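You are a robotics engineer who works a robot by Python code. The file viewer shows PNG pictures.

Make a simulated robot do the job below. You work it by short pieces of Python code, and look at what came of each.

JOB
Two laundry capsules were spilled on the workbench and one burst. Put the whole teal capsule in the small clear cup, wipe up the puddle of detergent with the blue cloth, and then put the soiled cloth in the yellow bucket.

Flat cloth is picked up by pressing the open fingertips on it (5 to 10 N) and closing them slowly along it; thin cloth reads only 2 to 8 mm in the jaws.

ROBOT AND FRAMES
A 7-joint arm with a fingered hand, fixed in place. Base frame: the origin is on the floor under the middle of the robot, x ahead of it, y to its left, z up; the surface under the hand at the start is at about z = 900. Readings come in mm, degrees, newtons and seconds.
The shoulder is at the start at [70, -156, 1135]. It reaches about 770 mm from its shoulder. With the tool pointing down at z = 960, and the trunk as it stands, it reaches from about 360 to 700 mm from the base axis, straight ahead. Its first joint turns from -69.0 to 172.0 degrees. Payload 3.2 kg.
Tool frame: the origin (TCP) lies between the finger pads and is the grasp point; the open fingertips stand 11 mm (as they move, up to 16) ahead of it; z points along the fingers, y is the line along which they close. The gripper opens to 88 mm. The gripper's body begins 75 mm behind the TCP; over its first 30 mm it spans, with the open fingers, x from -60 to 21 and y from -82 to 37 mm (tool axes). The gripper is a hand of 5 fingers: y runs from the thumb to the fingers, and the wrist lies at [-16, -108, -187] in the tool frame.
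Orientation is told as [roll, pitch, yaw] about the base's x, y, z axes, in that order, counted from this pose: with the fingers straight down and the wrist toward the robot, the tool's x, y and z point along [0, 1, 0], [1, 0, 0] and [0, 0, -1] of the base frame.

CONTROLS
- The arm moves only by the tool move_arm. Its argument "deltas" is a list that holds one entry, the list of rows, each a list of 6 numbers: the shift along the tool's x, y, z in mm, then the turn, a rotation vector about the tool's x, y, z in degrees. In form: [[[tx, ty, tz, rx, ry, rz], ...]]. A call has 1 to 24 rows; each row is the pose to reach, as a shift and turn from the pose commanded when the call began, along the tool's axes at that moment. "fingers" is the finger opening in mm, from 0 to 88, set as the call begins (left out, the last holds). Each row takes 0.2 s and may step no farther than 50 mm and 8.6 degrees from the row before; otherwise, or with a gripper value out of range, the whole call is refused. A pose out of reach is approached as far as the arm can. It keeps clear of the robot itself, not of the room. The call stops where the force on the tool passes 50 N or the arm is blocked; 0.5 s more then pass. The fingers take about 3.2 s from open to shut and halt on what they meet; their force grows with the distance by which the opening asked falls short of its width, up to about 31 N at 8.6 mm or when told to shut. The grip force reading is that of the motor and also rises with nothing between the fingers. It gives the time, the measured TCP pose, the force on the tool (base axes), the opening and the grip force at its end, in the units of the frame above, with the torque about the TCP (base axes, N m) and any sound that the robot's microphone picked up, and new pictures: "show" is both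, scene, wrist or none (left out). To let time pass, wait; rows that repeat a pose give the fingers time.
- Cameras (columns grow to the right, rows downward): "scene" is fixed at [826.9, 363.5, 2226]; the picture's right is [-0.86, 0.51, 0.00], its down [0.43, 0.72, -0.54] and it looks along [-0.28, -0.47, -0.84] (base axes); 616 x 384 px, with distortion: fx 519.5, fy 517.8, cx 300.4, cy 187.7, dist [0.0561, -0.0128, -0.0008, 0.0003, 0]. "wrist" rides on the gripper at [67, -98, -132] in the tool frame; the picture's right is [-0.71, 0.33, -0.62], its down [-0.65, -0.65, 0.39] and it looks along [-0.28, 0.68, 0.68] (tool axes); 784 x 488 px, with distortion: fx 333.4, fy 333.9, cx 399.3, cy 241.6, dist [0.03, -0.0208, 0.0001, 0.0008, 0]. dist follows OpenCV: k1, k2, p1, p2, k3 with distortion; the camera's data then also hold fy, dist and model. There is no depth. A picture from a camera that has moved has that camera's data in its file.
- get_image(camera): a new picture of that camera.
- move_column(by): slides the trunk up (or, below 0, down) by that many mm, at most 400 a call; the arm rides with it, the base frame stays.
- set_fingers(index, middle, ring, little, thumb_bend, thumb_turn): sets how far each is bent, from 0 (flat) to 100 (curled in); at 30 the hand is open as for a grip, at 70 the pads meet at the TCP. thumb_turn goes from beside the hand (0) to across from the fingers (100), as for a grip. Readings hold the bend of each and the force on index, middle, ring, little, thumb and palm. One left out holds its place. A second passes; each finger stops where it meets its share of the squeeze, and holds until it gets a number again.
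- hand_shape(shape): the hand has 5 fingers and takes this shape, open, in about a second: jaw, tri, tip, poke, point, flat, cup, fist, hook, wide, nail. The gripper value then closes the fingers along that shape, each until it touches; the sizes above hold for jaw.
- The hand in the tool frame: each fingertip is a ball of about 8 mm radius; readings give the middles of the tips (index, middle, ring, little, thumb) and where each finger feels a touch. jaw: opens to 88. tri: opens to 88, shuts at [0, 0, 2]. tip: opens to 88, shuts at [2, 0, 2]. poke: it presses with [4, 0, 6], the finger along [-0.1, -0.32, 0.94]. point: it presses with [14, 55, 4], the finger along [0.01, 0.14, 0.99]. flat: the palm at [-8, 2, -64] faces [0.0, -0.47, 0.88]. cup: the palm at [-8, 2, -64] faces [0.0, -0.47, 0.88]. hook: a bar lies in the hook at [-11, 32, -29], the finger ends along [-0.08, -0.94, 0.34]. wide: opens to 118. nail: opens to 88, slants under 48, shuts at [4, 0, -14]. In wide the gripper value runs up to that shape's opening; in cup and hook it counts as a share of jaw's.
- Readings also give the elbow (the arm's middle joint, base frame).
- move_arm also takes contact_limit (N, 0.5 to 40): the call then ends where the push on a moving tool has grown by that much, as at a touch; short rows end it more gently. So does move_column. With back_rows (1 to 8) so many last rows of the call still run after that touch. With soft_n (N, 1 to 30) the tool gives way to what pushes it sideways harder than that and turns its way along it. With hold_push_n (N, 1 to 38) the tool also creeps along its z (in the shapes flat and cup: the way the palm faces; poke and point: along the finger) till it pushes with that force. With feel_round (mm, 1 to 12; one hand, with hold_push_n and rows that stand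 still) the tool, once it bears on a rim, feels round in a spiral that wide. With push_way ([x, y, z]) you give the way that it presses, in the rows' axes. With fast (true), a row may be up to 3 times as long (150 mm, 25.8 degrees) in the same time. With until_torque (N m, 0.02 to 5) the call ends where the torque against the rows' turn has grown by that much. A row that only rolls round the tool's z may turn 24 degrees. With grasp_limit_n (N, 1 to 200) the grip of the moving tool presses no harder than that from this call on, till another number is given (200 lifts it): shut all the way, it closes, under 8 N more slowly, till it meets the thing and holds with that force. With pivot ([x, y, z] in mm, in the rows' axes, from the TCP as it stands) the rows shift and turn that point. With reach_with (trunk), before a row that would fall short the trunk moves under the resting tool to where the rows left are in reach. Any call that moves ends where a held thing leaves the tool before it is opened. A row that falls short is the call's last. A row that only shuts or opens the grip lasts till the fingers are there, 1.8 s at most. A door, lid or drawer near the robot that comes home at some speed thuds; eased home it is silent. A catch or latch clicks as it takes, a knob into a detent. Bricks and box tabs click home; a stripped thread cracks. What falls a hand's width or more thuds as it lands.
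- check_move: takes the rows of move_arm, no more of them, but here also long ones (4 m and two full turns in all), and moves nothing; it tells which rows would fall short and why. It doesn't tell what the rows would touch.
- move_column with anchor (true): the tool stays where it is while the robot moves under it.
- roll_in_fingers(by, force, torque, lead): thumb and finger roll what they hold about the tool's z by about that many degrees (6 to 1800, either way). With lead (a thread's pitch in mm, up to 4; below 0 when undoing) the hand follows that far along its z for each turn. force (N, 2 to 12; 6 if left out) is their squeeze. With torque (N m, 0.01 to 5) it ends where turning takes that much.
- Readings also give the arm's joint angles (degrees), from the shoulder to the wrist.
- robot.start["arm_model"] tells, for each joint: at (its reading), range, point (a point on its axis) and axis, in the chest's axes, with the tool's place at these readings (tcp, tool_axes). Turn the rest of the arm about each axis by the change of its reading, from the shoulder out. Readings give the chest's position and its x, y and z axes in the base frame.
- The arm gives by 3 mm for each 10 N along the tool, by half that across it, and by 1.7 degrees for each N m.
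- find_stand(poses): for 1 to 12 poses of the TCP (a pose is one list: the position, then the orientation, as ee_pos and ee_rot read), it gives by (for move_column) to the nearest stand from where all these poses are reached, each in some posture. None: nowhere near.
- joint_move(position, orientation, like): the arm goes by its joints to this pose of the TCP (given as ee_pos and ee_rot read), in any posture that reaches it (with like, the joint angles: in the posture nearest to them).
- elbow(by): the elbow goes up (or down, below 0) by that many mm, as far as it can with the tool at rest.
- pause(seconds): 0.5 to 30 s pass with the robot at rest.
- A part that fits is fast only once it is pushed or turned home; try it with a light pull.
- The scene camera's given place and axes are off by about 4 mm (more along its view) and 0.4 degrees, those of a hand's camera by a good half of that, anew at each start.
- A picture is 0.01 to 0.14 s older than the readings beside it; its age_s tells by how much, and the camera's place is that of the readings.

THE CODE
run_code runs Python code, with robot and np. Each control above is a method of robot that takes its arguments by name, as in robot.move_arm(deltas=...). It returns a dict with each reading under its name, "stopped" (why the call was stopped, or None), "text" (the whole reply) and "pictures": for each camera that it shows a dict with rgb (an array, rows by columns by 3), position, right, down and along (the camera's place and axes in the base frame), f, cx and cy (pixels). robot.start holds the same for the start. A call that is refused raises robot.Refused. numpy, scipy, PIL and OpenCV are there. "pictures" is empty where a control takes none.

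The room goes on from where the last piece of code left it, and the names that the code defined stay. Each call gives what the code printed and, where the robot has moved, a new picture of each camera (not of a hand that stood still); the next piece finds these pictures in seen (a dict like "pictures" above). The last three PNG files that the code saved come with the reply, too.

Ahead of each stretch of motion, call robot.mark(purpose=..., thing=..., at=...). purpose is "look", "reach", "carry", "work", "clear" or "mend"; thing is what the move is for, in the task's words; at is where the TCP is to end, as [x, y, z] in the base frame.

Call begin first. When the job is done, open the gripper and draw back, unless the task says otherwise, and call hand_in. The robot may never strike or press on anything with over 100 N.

Request:
begin()

```text
The code runs in /workdir/runs/start0.
time: 0.0
ee_pos: [370.7, -398.8, 1382.4]
ee_rot: [0.0, 0.0, 0.1]
wrist_force: [-0.5, -0.4, -0.6]
ft_torque: [0.0, 0.0, 0.02]
opening: 87.7
gripper_force: 0.1
shape: jaw
bend: [30.0, 30.0, 30.0, 30.0, 30.0, 98.0]
finger forces: [0.0, 0.0, 0.0, 0.0, 0.1, 0.0]
fingertips: [[8.9, 50.1, -0.8], [-10.3, 52.8, 2.4], [-28.4, 50.8, -1.3], [-45.7, 47.2, -20.3], [0.1, -52.6, 2.2]]
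joint angles: [155.4, 8.4, -91.8, 36.4, -109.5, 110.7, 131.2]
elbow: [166.4, -220.5, 1352.7]
trunk travel left (down, up): [-760.0, 80.0]
chest position: [0.7, -1.9, 1134.7]
chest axes: [[1.0, 0.0, -0.0003], [0.0, 1.0, 0.0016], [0.0003, -0.0016, 1.0]]
at 0 s; pictures: scene, wrist
```

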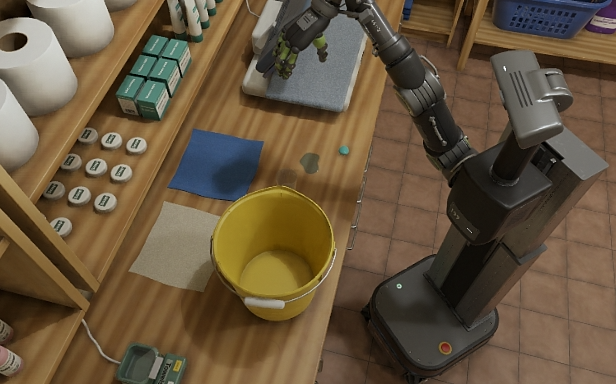

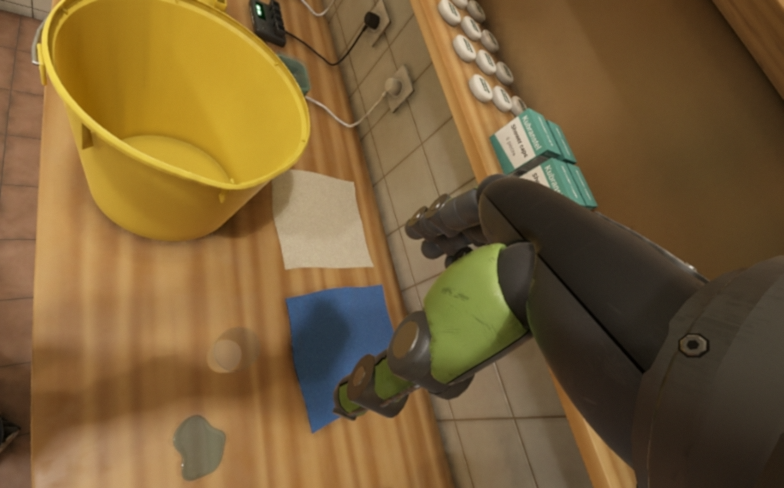

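```python
import cv2, json
from PIL import Image
S=robot.start
print(S.keys())
for k,v in S.items():
    if k not in('pictures','text'): print(k,v)
for c,p in S['pictures'].items():
    print(c,{k:v for k,v in p.items() if k!='rgb'})
def crop(p,box,s,name):
    im=Image.fromarray(np.asarray(p['rgb']).astype(np.uint8)).crop(box)
    im=im.resize((im.width*s,im.height*s),Image.BICUBIC); im.save(name)
crop(S['pictures']['scene'],(150,100,390,260),5,'a.png')
crop(S['pictures']['wrist'],(130,270,430,488),4,'b.png')
crop(S['pictures']['scene'],(0,0,616,384),2,'c.png')
```

```text
dict_keys(['stopped', 'text', 'time', 'ee_pos', 'ee_rot', 'wrist_force', 'ft_torque', 'opening', 'gripper_force', 'shape', 'bend', 'finger forces', 'fingertips', 'joint angles', 'elbow', 'trunk travel left (down, up)', 'chest position', 'chest axes', 'pictures', 'arm_model'])
stopped None
time 0.0
ee_pos [370.7, -398.8, 1382.4]
ee_rot [0.0, 0.0, 0.1]
wrist_force [-0.5, -0.4, -0.6]
ft_torque [0.0, 0.0, 0.02]
opening 87.7
gripper_force 0.1
shape jaw
bend [30.0, 30.0, 30.0, 30.0, 30.0, 98.0]
finger forces [0.0, 0.0, 0.0, 0.0, 0.1, 0.0]
fingertips [[8.9, 50.1, -0.8], [-10.3, 52.8, 2.4], [-28.4, 50.8, -1.3], [-45.7, 47.2, -20.3], [0.1, -52.6, 2.2]]
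joint angles [155.4, 8.4, -91.8, 36.4, -109.5, 110.7, 131.2]
elbow [166.4, -220.5, 1352.7]
trunk travel left (down, up) [-760.0, 80.0]
chest position [0.7, -1.9, 1134.7]
chest axes [[1.0, 0.0, -0.0003], [0.0, 1.0, 0.0016], [0.0003, -0.0016, 1.0]]
arm_model {'at': [155.36, 8.36, -91.8, 36.36, -109.5, 110.69, 131.2], 'range': [[-66.0, 170.0], [-23.0, 147.0], [-147.0, 147.0], [2.0, 144.0], [-164.0, 164.0], [-115.0, 115.0], [-172.0, 172.0]], 'point': [[69.7, -88.3, 0.4], [69.7, -153.9, 0.5], [100.4, -164.7, 67.6], [169.6, -217.5, 220.8], [205.5, -265.5, 301.8], [262.9, -409.9, 436.6], [296.1, -410.0, 392.6]], 'axis': [[0.0, -1.0, 0.0016], [0.9091, -0.0007, -0.4166], [0.4122, -0.1439, 0.8997], [0.9067, -0.0318, -0.4205], [0.2791, -0.7023, 0.6549], [0.6006, 0.6598, 0.4515], [0.6023, -0.002, -0.7983]], 'slides': [False, False, False, False, False, False, False], 'tcp': [370.8, -394.2, 249.8], 'tool_axes': [[0.0, 1.0, -0.0024], [1.0, 0.0, 0.0006], [0.0006, -0.0024, -1.0]]}
scene {'position': array([ 826.9,  363.5, 2226. ]), 'right': array([-0.8586,  0.5126,  0.    ]), 'down': array([ 0.4299,  0.72  , -0.5448]), 'along': array([-0.2792, -0.4677, -0.8386]), 'f': 519.5, 'cx': 300.4, 'cy': 187.7, 'fy': 517.8, 'dist': array([ 0.0561, -0.0128, -0.0008,  0.0003,  0.    ]), 'model': 'radial', 'age_s': 0.074}
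wrist {'position': array([ 273.2, -330.6, 1514.5]), 'right': array([ 0.3322, -0.7072,  0.6241]), 'down': array([-0.6551, -0.6491, -0.3868]), 'along': array([ 0.6787, -0.2803, -0.6789]), 'f': 333.4, 'cx': 399.3, 'cy': 241.6, 'fy': 333.9, 'dist': array([ 0.03  , -0.0208,  0.0001,  0.0008,  0.    ]), 'model': 'radial', 'age_s': 0.027}
at 0 s; pictures: a.png, b.png, c.png
```

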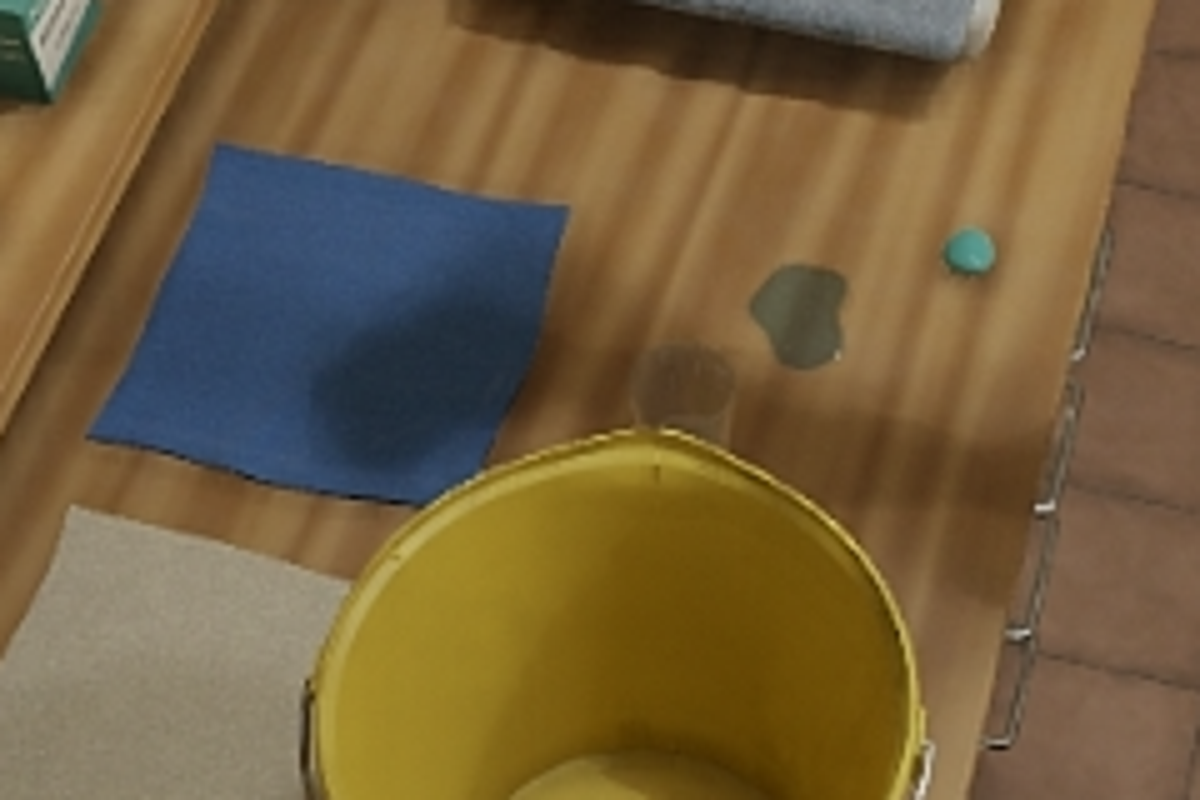

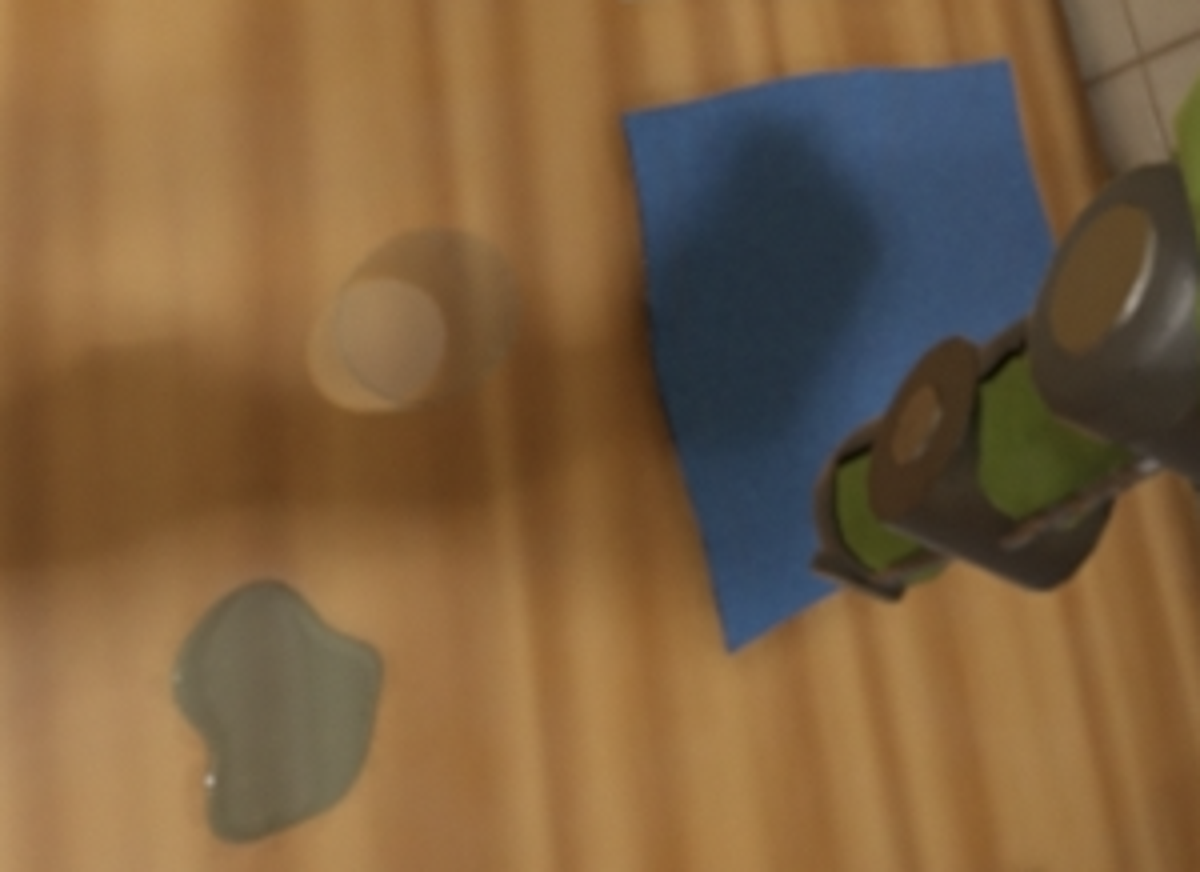

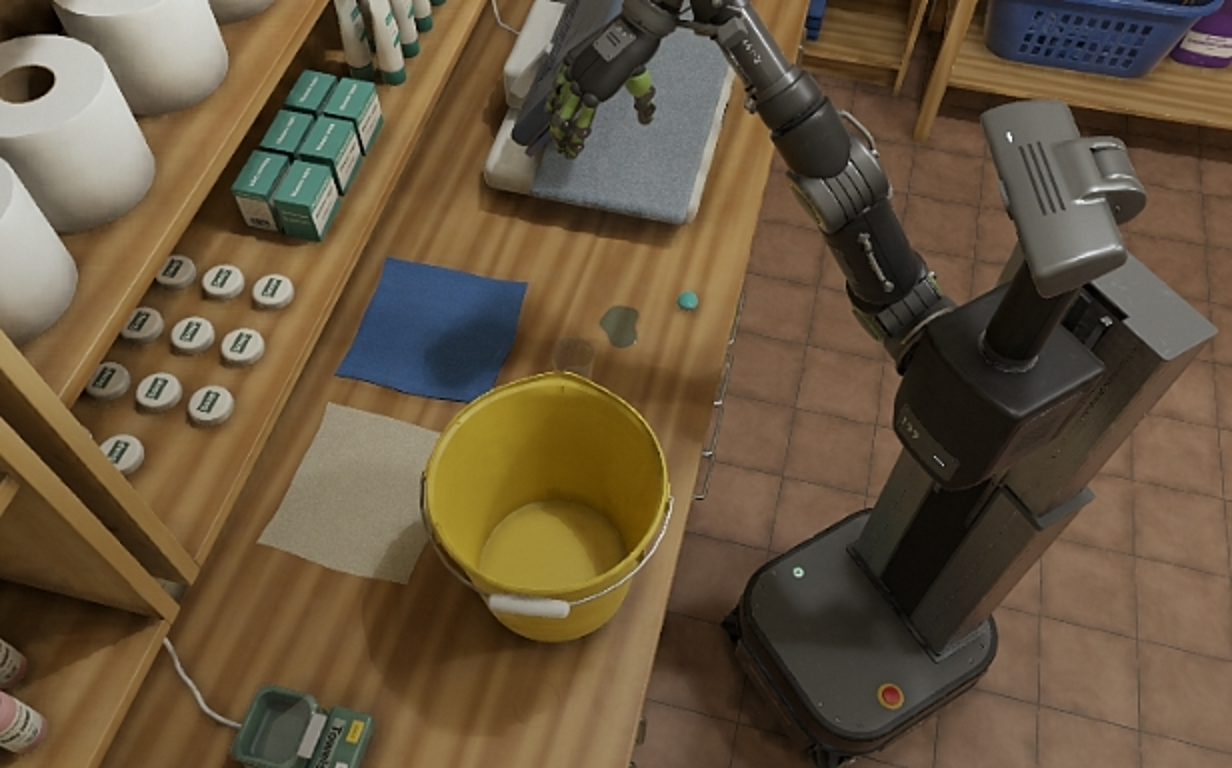

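```python
from scipy.spatial.transform import Rotation as Rot, Slerp
np.set_printoptions(precision=1,suppress=True)
def Kof(p): return np.array([[p['f'],0,p['cx']],[0,p.get('fy',p['f']),p['cy']],[0,0,1.]])
def Rc(p):
    M=np.array([p['right'],p['down'],p['along']],float).T
    u,s,vt=np.linalg.svd(M); return u@vt
def ray(p,u,v):
    x=cv2.undistortPoints(np.array([[[u,v]]],float),Kof(p),np.array(p['dist'],float))[0,0]
    d=Rc(p)@np.array([x[0],x[1],1]); return np.array(p['position'],float),d/np.linalg.norm(d)
def onz(p,u,v,z):
    o,d=ray(p,u,v); return o+d*(z-o[2])/d[2]
def proj(p,X):
    X=np.atleast_2d(np.array(X,float)); c=(X-p['position'])@Rc(p)
    return cv2.projectPoints(c,np.zeros(3),np.zeros(3),Kof(p),np.array(p['dist'],float))[0][:,0]
def tri(*obs):
    A=np.zeros((3,3));b=np.zeros(3);rs=[ray(*o) for o in obs]
    for o,d in rs:
        M=np.eye(3)-np.outer(d,d);A+=M;b+=M@o
    X=np.linalg.solve(A,b)
    return X,[round(np.linalg.norm(np.cross(X-o,d)),1) for o,d in rs]
s0=S['pictures']['scene'];w0=S['pictures']['wrist']
sa=lambda x,y:(s0,150+(x+.5)/5-.5,100+(y+.5)/5-.5)
wb=lambda x,y:(w0,130+(x+.5)/4-.5,270+(y+.5)/4-.5)
print('cloth c1',tri(sa(570,207),wb(730,653)))
print('cloth c3',tri(sa(88,437),wb(1008,60)))
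print('beige',tri(sa(71,506),(w0,373,266)))
print('puddle',tri(sa(802,314),wb(275,705)))
for n,o in dict(cap=sa(969,251),c1=sa(570,207),c2=sa(217,144),c3=sa(88,437),c4=wb(625,117),pud=sa(802,314),pudw=wb(275,705),cupb=wb(385,340)).items(): print(n,onz(*o,900),onz(*o,910))
def ortho(p,z,x0,x1,y0,y1,s=1,name=None,grid=50):
    # picture: up=+x, left=+y
    xs=np.arange(x1,x0,-1/s);ys=np.arange(y1,y0,-1/s)
    Y,X=np.meshgrid(ys,xs);P=np.stack([X.ravel(),Y.ravel(),np.full(X.size,z)],1)
    c=(P-p['position'])@Rc(p); a=c[:,0]/c[:,2];b=c[:,1]/c[:,2];r2=a*a+b*b
    k1,k2,p1,p2,k3=p['dist'];q=1+k1*r2+k2*r2*r2
    u=(a*q+2*p1*a*b+p2*(r2+2*a*a))*p['f']+p['cx'];v=(b*q+p1*(r2+2*b*b)+2*p2*a*b)*p['fy']+p['cy']
    u[(c[:,2]<=0)|(r2>2.6)]=-10
    im=cv2.remap(np.asarray(p['rgb']).astype(np.uint8),u.reshape(X.shape).astype(np.float32),v.reshape(X.shape).astype(np.float32),cv2.INTER_CUBIC)
    if name:
        o=im.copy()
        for x in range(int(np.ceil(x0/grid)*grid),int(x1),grid):
            r=int((x1-x)*s);cv2.putText(o,str(x),(2,r-2),0,.4,(255,255,255),1)
            for y in range(int(np.ceil(y0/grid)*grid),int(y1),grid):
                cv2.drawMarker(o,(int((y1-y)*s),r),(255,255,255),0,6)
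        for y in range(int(np.ceil(y0/grid)*grid),int(y1),grid):
            cv2.putText(o,str(y),(int((y1-y)*s)-12,12),0,.4,(255,255,255),1)
        Image.fromarray(o).save(name)
    return im
ortho(s0,900,150,900,-800,300,1.2,'a.png');ortho(w0,900,150,900,-800,300,1.2,'b.png')
```

```text
cloth c1 (array([ 397.6, -593.9,  904.3]), [np.float64(4.5), np.float64(4.5)])
cloth c3 (array([ 732.6, -587.9,  903.7]), [np.float64(4.3), np.float64(4.3)])
beige (array([ 760.4, -547.5,  901.9]), [np.float64(3.4), np.float64(3.4)])
puddle (array([ 310.9, -448.7,  894.7]), [np.float64(3.8), np.float64(3.8)])
cap [ 193.3 -430.   900. ] [ 198.1 -424.   910. ]
c1 [ 394.9 -592.   900. ] [ 398.2 -584.8  910. ]
c2 [ 568.5 -756.1  900. ] [ 570.4 -747.7  910. ]
c3 [ 731.3 -585.5  900. ] [ 732.1 -578.4  910. ]
c4 [ 564.8 -427.8  900. ] [ 560.1 -426.3  910. ]
pud [ 310.7 -442.3  900. ] [ 314.6 -436.2  910. ]
pudw [ 313.1 -450.6  900. ] [ 312.4 -448.6  910. ]
cupb [ 429.1 -402.9  900. ] [ 426.6 -401.7  910. ]
at 0 s; pictures: a.png, b.png
```

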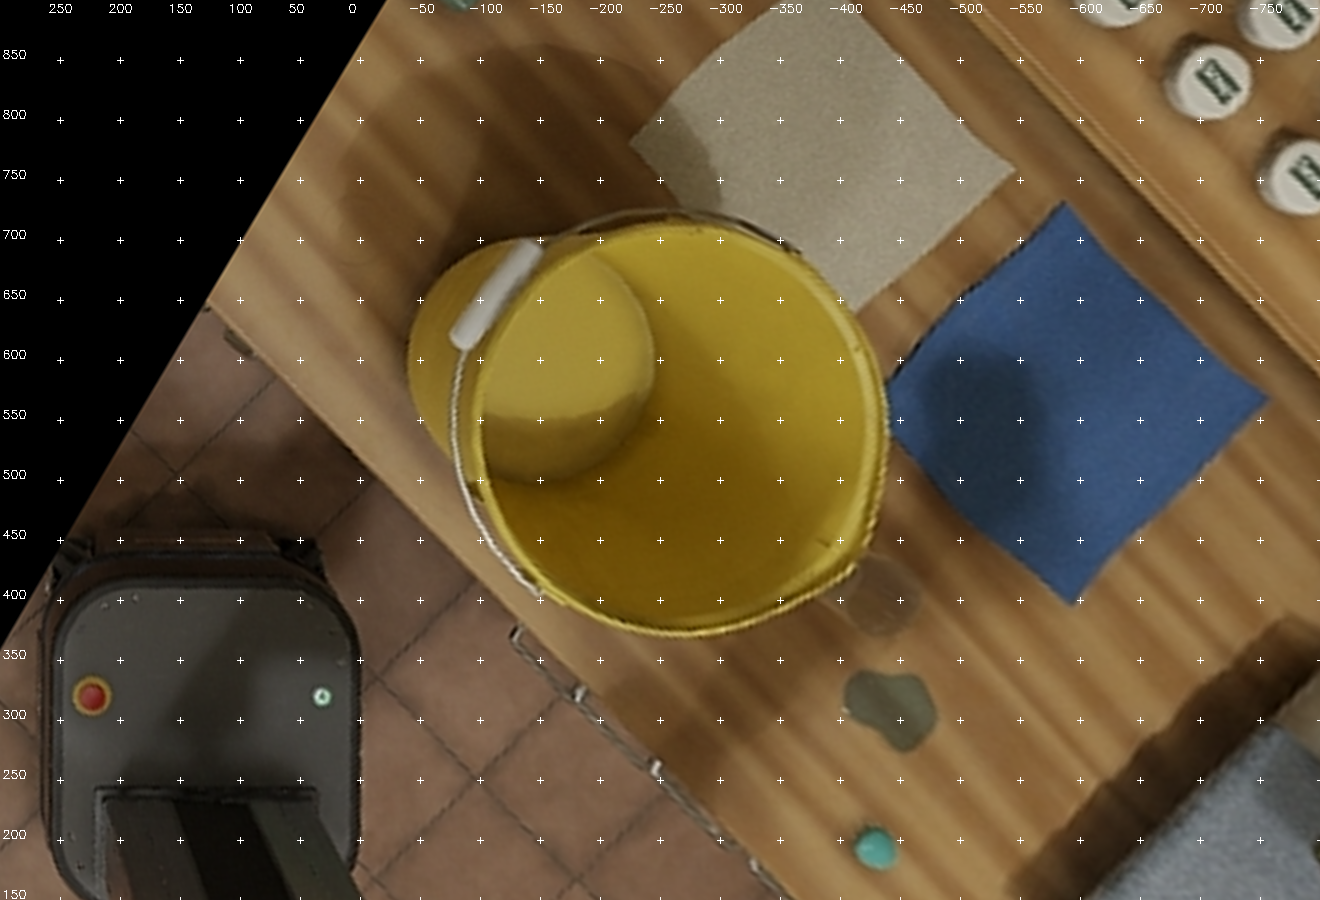

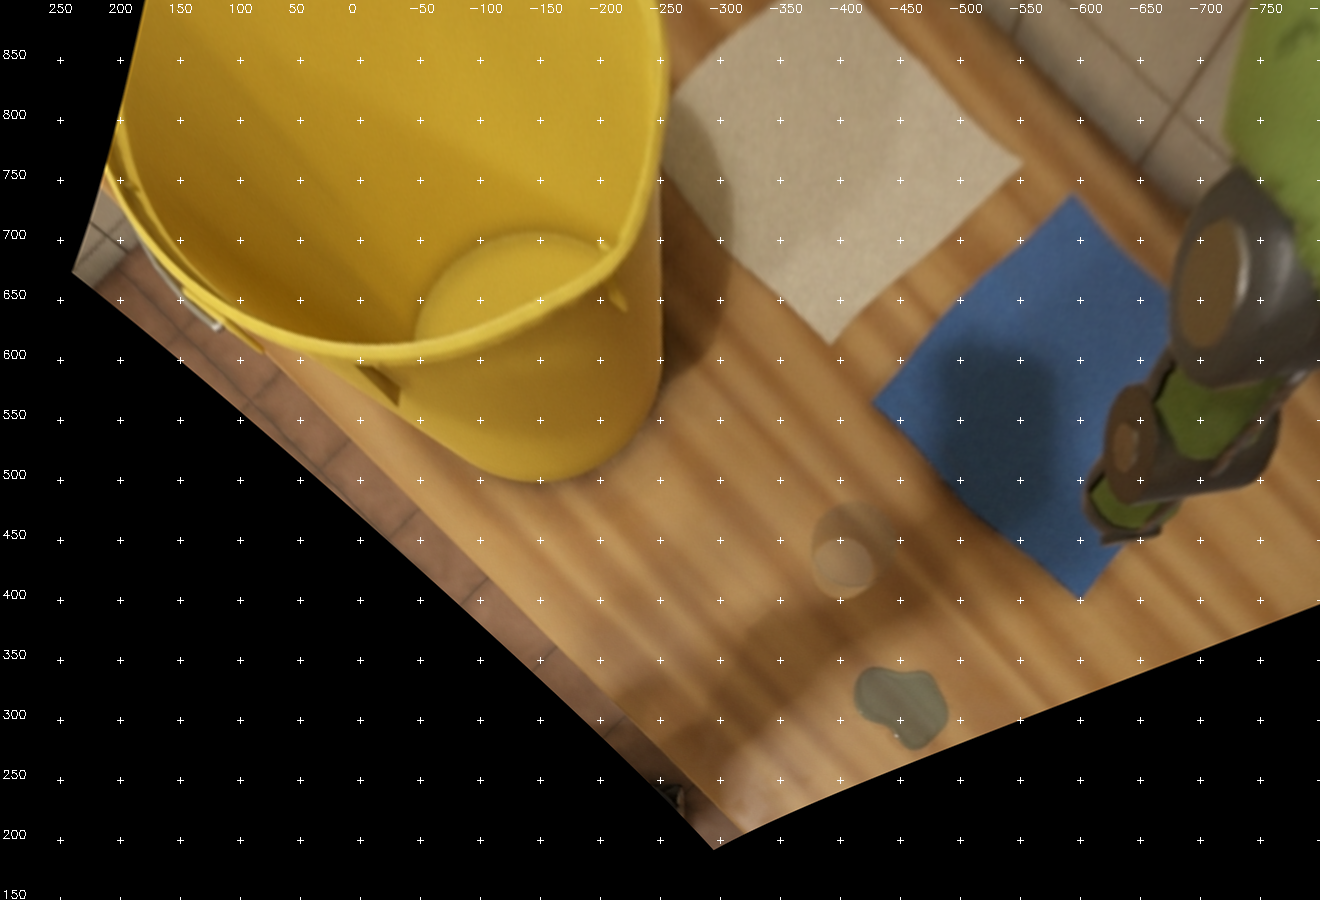

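```python
from scipy.optimize import least_squares
def enh(p,box,s,name):
    im=np.asarray(Image.fromarray(np.asarray(p['rgb']).astype(np.uint8)).crop(box).resize(((box[2]-box[0])*s,(box[3]-box[1])*s),Image.BICUBIC)).astype(float)
    r=im[...,2]/(im[...,0]+1); lo,hi=np.percentile(r,[2,98]); r=np.clip((r-lo)/(hi-lo),0,1)*255
    Image.fromarray(np.hstack([im,np.dstack([r]*3)]).astype(np.uint8)).save(name)
enh(w0,(195,315,275,385),9,'a.png')
crop(w0,(380,0,680,260),4,'b.png')
crop(s0,(20,0,260,240),4,'c.png')
print('cup top',tri(sa(683,385),wb(430,315)))
# bucket rim
ws=[(40,50),(60,98),(100,137),(160,168),(236,187),(280,168),(306,130),(290,82),(250,37)]
ss=[(212,240),(222,213),(250,194),(281,186),(310,199),(330,222),(335,245),(325,275),(290,294),(240,286)]
def res(q):
    return [np.linalg.norm(onz(p,u,v,q[2])[:2]-q[:2])-q[3] for p,l in((w0,ws),(s0,ss)) for u,v in l]
f=least_squares(res,[600,-145,1150,140]);print(f.x,np.array(f.fun))
```

```text
cup top (array([ 424.9, -399.2,  964.3]), [np.float64(4.4), np.float64(4.4)])
[ 596.7 -144.4 1157.8  139.3] [-5.2 -4.5 -3.1 -2.6  6.2 -2.1  1.6 -1.6 -1.1  1.1  1.6 -3.9  6.3 -2.
 -0.2  3.4  8.7  1.4 -4.1]
at 0 s; pictures: a.png, b.png, c.png
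```

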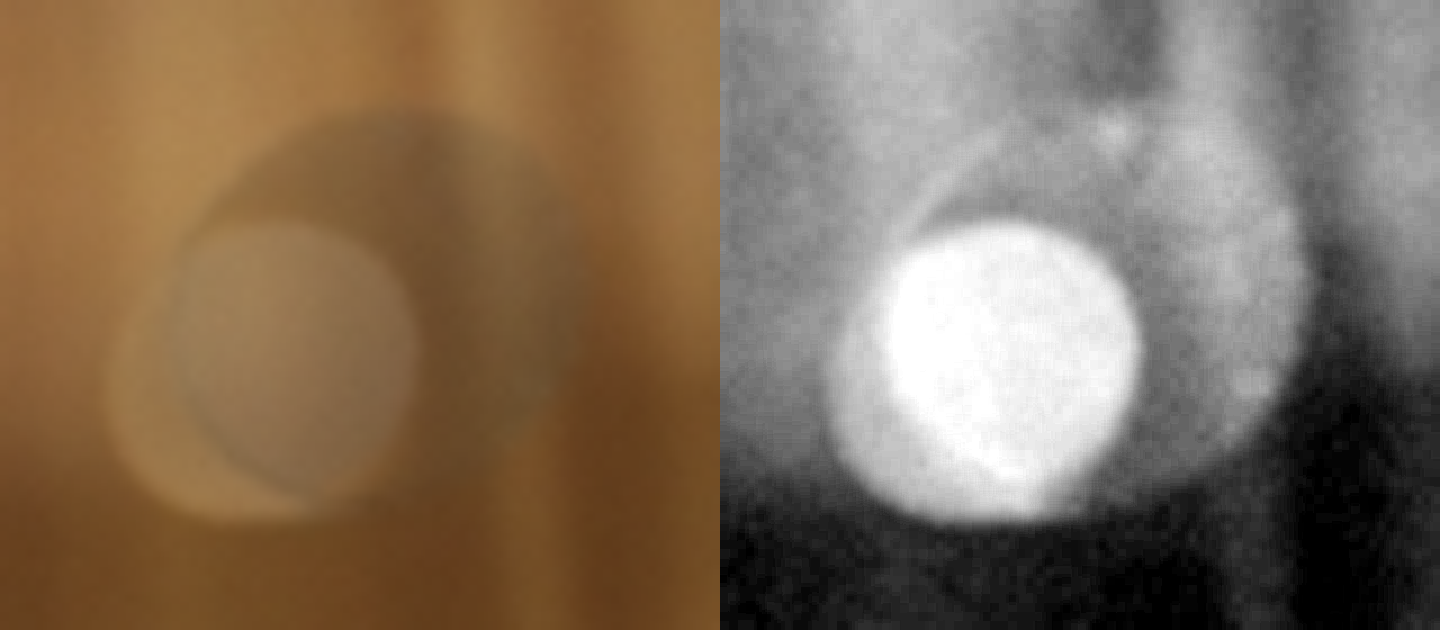

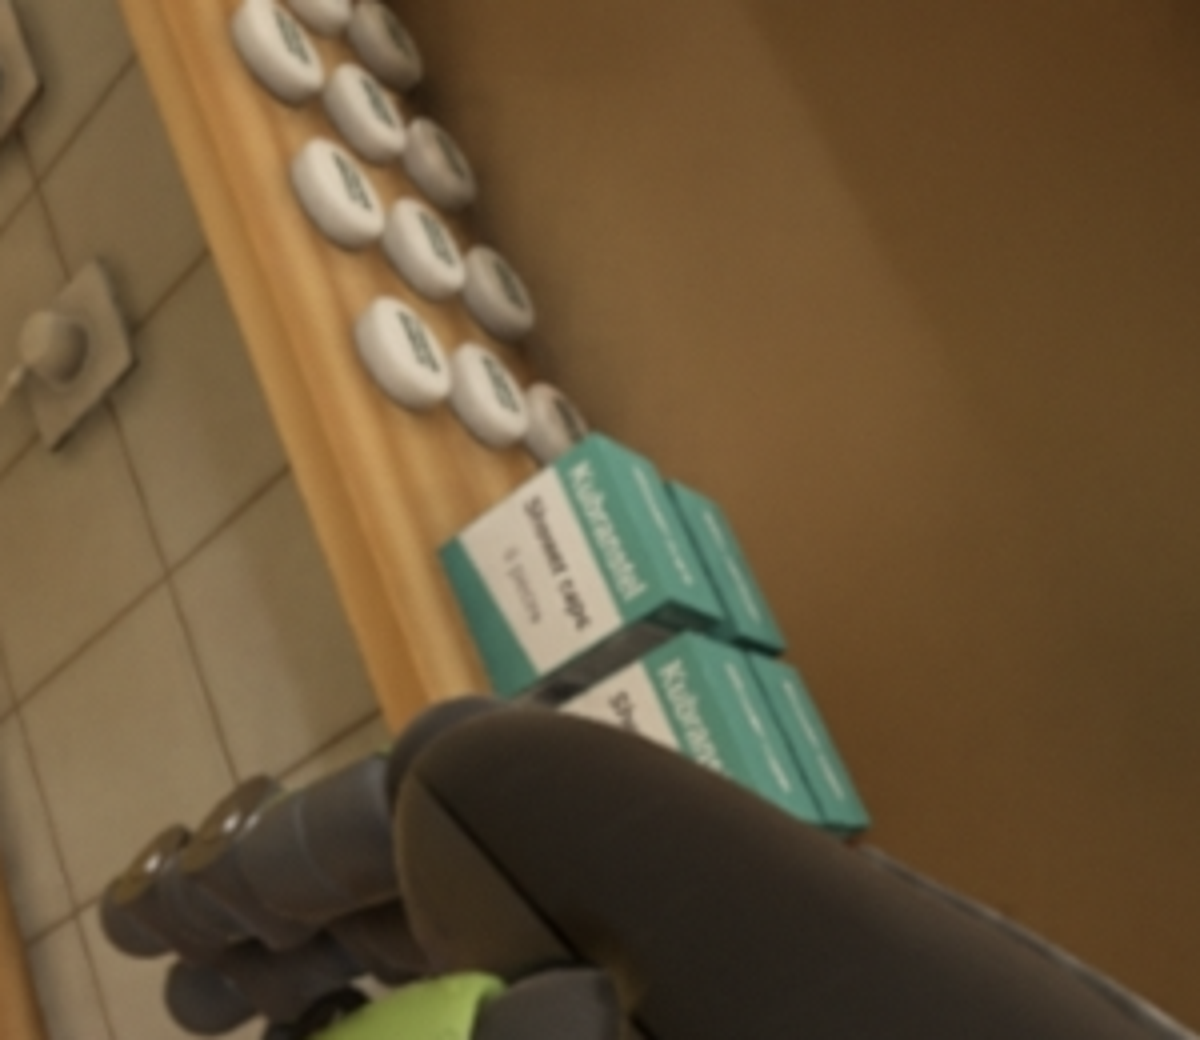

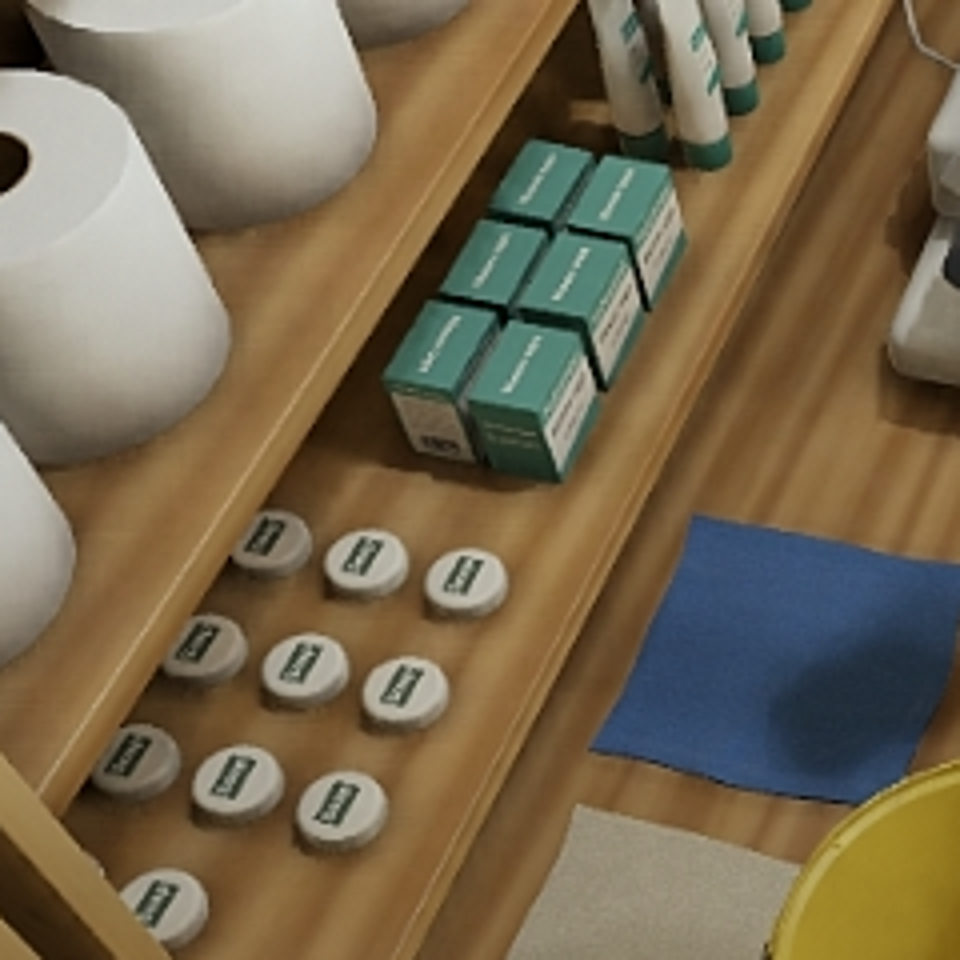

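```python
print('tin',tri((s0,136,144),(w0,483,86)))
print('boxcorner',tri((s0,20+563/4,481/4),(w0,380+440/4,550/4)))
print('shelf edge',onz(s0,20+395/4,950/4,1290),onz(s0,20+870/4,10/4,1290))
print('press',[onz(s0,u,v,z) for u,v,z in[(243,92,920),(344,111,940),(343,107,980),(267,94,980)]])
R0=np.array([[0,1,0],[1,0,0],[0,0,-1.]]).T
def Rof(e): return Rot.from_euler('xyz',e,degrees=True).as_matrix()@R0
def Eof(R): return Rot.from_matrix(R@R0.T).as_euler('xyz',degrees=True)
cur=[np.array(S['ee_pos']),Rof(S['ee_rot'])]
def row(p,R,base=None):
    b=base or cur
    return [float(x) for x in np.r_[b[1].T@(np.array(p)-b[0]),Rot.from_matrix(b[1].T@R).as_rotvec(degrees=True)]]
def chk(poses):
    return robot.check_move(deltas=[[row(p,Rof(e)) for p,e in poses]])['text']
for yaw in (0,-20,-45,-70):
    print(yaw,chk([([197,-430,1020],[0,0,yaw]),([197,-430,912],[0,0,yaw]),([197,-430,1000],[0,0,yaw]),([425,-402,1000],[0,0,yaw]),([425,-402,965],[0,0,yaw]),([550,-580,1000],[0,0,yaw]),([550,-580,910],[0,0,yaw]),([550,-580,1100],[0,0,yaw]),([312,-450,1100],[0,0,yaw]),([312,-450,915],[0,0,yaw]),([312,-450,1350],[0,0,yaw]),([597,-144,1350],[0,0,yaw]),([597,-144,1120],[0,0,yaw])]))
```

```text
tin (array([ 777.2, -402.4, 1349.5]), [np.float64(2.9), np.float64(2.9)])
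boxcorner (array([ 705.2, -448.1, 1338.6]), [np.float64(3.6), np.float64(3.6)])
shelf edge [ 890.1 -242.8 1290. ] [ 350.4 -774.6 1290. ]
press [array([ 360.1, -798.7,  920. ]), array([ 123.4, -537.7,  940. ]), array([ 138.8, -525.3,  980. ]), array([ 319. , -697.9,  980. ])]
0 would fall short: row 6, 7, 8, 12, 13 (row 6: the arm is stretched; short by 25.0 mm and 0.0 degrees; another posture of the arm reaches the last pose; with reach_with the robot looks for a place from which the rows are in reach)
fingertips at the last pose, as now bent (base frame): [[648.0, -134.0, 1122.0], [650.0, -153.0, 1118.0], [649.0, -171.0, 1122.0], [645.0, -189.0, 1141.0], [545.0, -143.0, 1119.0]]
-20 would fall short: row 8, 12, 13 (row 8: the arm is stretched; short by 60.0 mm and 0.0 degrees; another posture of the arm reaches the last pose; with reach_with the robot looks for a place from which the rows are in reach)
fingertips at the last pose, as now bent (base frame): [[648.0, -152.0, 1122.0], [643.0, -170.0, 1118.0], [636.0, -187.0, 1122.0], [626.0, -202.0, 1141.0], [548.0, -125.0, 1119.0]]
-45 would fall short: row 1, 2, 3, 4, 9, 11, 12, 13 (row 1: joint 4 at its end (1 is at the shoulder); short by 12.0 mm and 1.0 degrees; another posture of the arm reaches the last pose; with reach_with the robot looks for a place from which the rows are in reach)
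fingertips at the last pose, as now bent (base frame): [[640.0, -172.0, 1122.0], [628.0, -187.0, 1118.0], [614.0, -199.0, 1122.0], [599.0, -209.0, 1141.0], [561.0, -105.0, 1119.0]]
-70 would fall short: row 1, 2, 3, 4, 5, 6, 7, 8, 9, 10, 12, 13 (row 1: joint 4 at its end (1 is at the shoulder); short by 46.0 mm and 8.0 degrees; another posture of the arm reaches the last pose; with reach_with the robot looks for a place from which the rows are in reach)
fingertips at the last pose, as now bent (base frame): [[623.0, -187.0, 1122.0], [606.0, -195.0, 1118.0], [589.0, -200.0, 1122.0], [571.0, -203.0, 1141.0], [580.0, -93.0, 1119.0]]
at 0 s; pictures: scene, wrist
```

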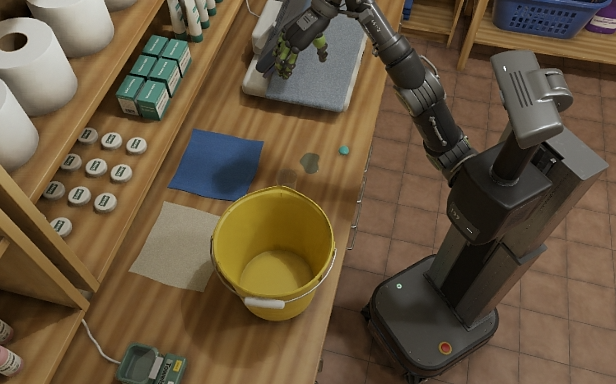

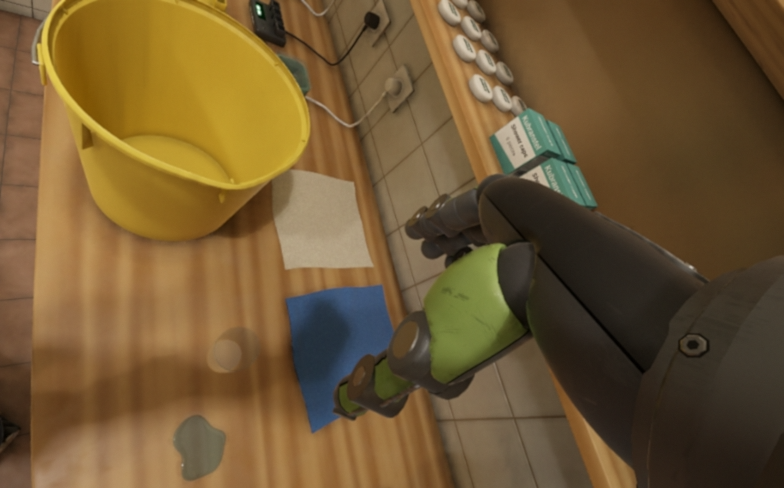

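```python
from scipy.interpolate import CubicSpline, PchipInterpolator
def rep(r,keys=('stopped','time','ee_pos','ee_rot','wrist_force','ft_torque','opening','gripper_force','finger forces','fingertips','joint angles','elbow','chest position')):
    print(r['text'])
def path(wps,v=40,w=6.5,blend=40,n=None):
    P=[cur[0]]+[np.array(p,float) for p,e in wps]; Rs=[cur[1]]+[Rof(e) for p,e in wps]
    d=[max(np.linalg.norm(P[i+1]-P[i]),np.degrees(Rot.from_matrix(Rs[i].T@Rs[i+1]).magnitude())*v/w,1e-3) for i in range(len(P)-1)]
    s=np.r_[0,np.cumsum(d)];L=s[-1]
    Q=np.array([np.r_[p,Rot.from_matrix(cur[1].T@R).as_rotvec()] for p,R in zip(P,Rs)])
    def at(x):
        b=min(blend,x,L-x); xs=x+np.linspace(-b,b,21)
        return np.array([np.interp(xs,s,Q[:,k]).mean() for k in range(6)])
    if n is None: n=int(np.ceil(L/v))+2
    wt=np.minimum(1,np.minimum(np.arange(1,n+1),np.arange(n,0,-1))/3.); t=np.cumsum(wt)/wt.sum()*L
    out=[]
    for x in t:
        q=at(min(x,L)); out.append((q[:3],cur[1]@Rot.from_rotvec(q[3:]).as_matrix()))
    return out
def run(ps,sync=False,**kw):
    global last
    for i in range(0,len(ps),24):
        part=ps[i:i+24]
        r=robot.move_arm(deltas=[[row(p,R) for p,R in part]],**kw); last=r
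        if r['stopped'] or sync: cur[0]=np.array(r['ee_pos']);cur[1]=Rof(r['ee_rot'])
        else: cur[0],cur[1]=np.array(part[-1][0]),part[-1][1]
        if r['stopped']: break
    return r
def chkp(ps):
    k=max(1,int(np.ceil(len(ps)/24))); q=ps[::-1][::k][::-1]
    return robot.check_move(deltas=[[row(p,R) for p,R in q]])['text']
ps=path([([197,-431,1000],[0,0,-10])],v=45)
t=chkp(ps);print(t)
if 'would fall short' not in t:
    robot.mark(purpose='reach',thing='whole teal capsule',at=[197,-431,912])
    robot.hand_shape(shape='tri')
    r=run(ps,fingers=58);rep(r)
```

```text
every row is in reach
fingertips at the last pose, as now bent (base frame): [[248.0, -429.0, 1002.0], [247.0, -448.0, 998.0], [243.0, -466.0, 1002.0], [236.0, -483.0, 1021.0], [145.0, -420.0, 999.0]]
time: 4.5
ee_pos: [198.4, -427.9, 1001.3]
ee_rot: [-0.2, 0.0, -9.9]
wrist_force: [-0.5, 0.2, 0.6]
ft_torque: [0.01, 0.03, 0.04]
opening: 57.7
gripper_force: 0.0
shape: tri
bend: [43.0, 44.0, 95.0, 96.0, 44.0, 99.0]
finger forces: [0.1, 0.1, 0.0, 0.0, 0.0, 0.0]
fingertips: [[9.0, 37.3, 0.9], [-9.4, 36.6, 3.1], [-28.3, -5.1, -46.2], [-42.2, -7.2, -53.2], [0.1, -36.7, 2.0]]
joint angles: [150.2, 0.7, -92.3, 133.5, -104.4, 70.9, 54.2]
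elbow: [192.3, -187.0, 1349.2]
joints allow a turn about the tool's z of: [20.0, -200.0]
trunk travel left (down, up): [-760.0, 80.0]
chest position: [0.3, -1.8, 1134.8]
chest axes: [[1.0, 0.0, 0.0001], [0.0, 1.0, 0.0015], [-0.0001, -0.0015, 1.0]]
at 4 s; pictures: scene, wrist
```

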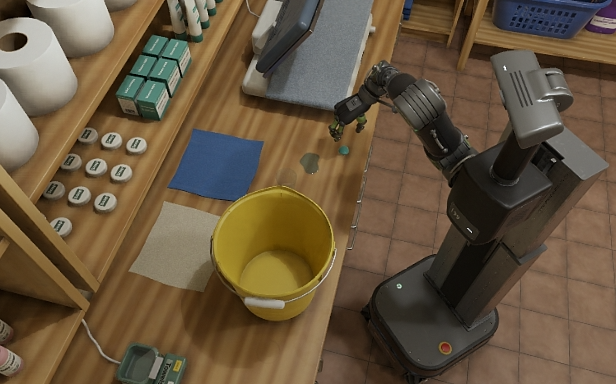

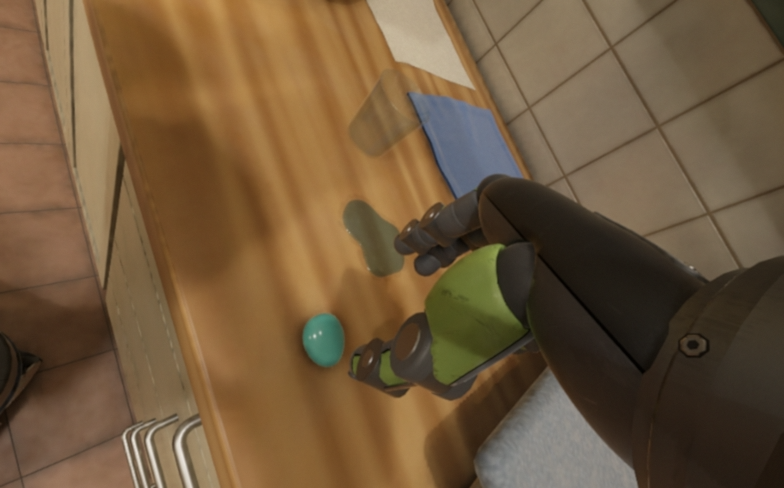

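```python
w1=seen['wrist'];s1=seen['scene']
def capmask(p,box):
    im=np.asarray(p['rgb']).astype(float); m=np.zeros(im.shape[:2],np.uint8)
    g=(im[...,1]-im[...,0]); x0,y0,x1,y1=box
    G=cv2.resize(g[y0:y1,x0:x1],None,fx=8,fy=8,interpolation=cv2.INTER_CUBIC)
    thr=(np.median(G[:8])+np.percentile(G,92))/2
    cs,_=cv2.findContours((G>thr).astype(np.uint8),cv2.RETR_EXTERNAL,cv2.CHAIN_APPROX_NONE)
    c=max(cs,key=cv2.contourArea)[:,0].astype(np.float32); c=(c+.5)/8-.5+[x0,y0]
    return c.astype(np.float32)
cw=capmask(w1,(295,305,348,372));cs_=capmask(s0,(334,141,354,160))
ew=cv2.fitEllipse(cw);es=cv2.fitEllipse(cs_);print(ew,es)
print(tri((w1,*ew[0]),(s0,*es[0])))
def resE(q,z0):
    C=np.array([q[0],q[1],z0+q[3]]);A=np.array([1/q[2],1/q[2],1/q[3]]);out=[]
    for u,v in cw[::20]:
        o,d=ray(w1,u,v);o=(o-C)*A;d=d*A;d/=np.linalg.norm(d);out.append((np.linalg.norm(np.cross(o,d))-1)*15)
    return out
for z0 in (897,900,903):
    f=least_squares(resE,[197,-431,16,10],args=(z0,));print(z0,f.x,np.std(f.fun))
enh(w1,(335,55,435,170),7,'a.png')
a=ortho(w1,900,150,650,-650,-300,2,'b.png');b=ortho(w0,900,150,650,-650,-300,2,'c.png')
Image.fromarray(np.hstack([np.array(Image.open('b.png')),np.array(Image.open('c.png'))])).save('b.png')
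crop(w1,(280,190,460,410),4,'c.png')
```

```text
((323.3103332519531, 339.3204040527344), (40.914485931396484, 53.4625244140625), 172.6858673095703) ((343.4862976074219, 149.77867126464844), (8.830310821533203, 9.67269229888916), 94.08778381347656)
(array([ 197. , -430.2,  908.4]), [np.float64(4.7), np.float64(4.7)])
897 [ 203.9 -440.3   18.4   -0. ] 0.8758233498839324
900 [ 202.7 -439.1   18.1   -0. ] 0.8758233653698332
903 [ 201.6 -437.8   17.9    0. ] 0.8758233648511883
at 4 s; pictures: a.png, b.png, c.png
```

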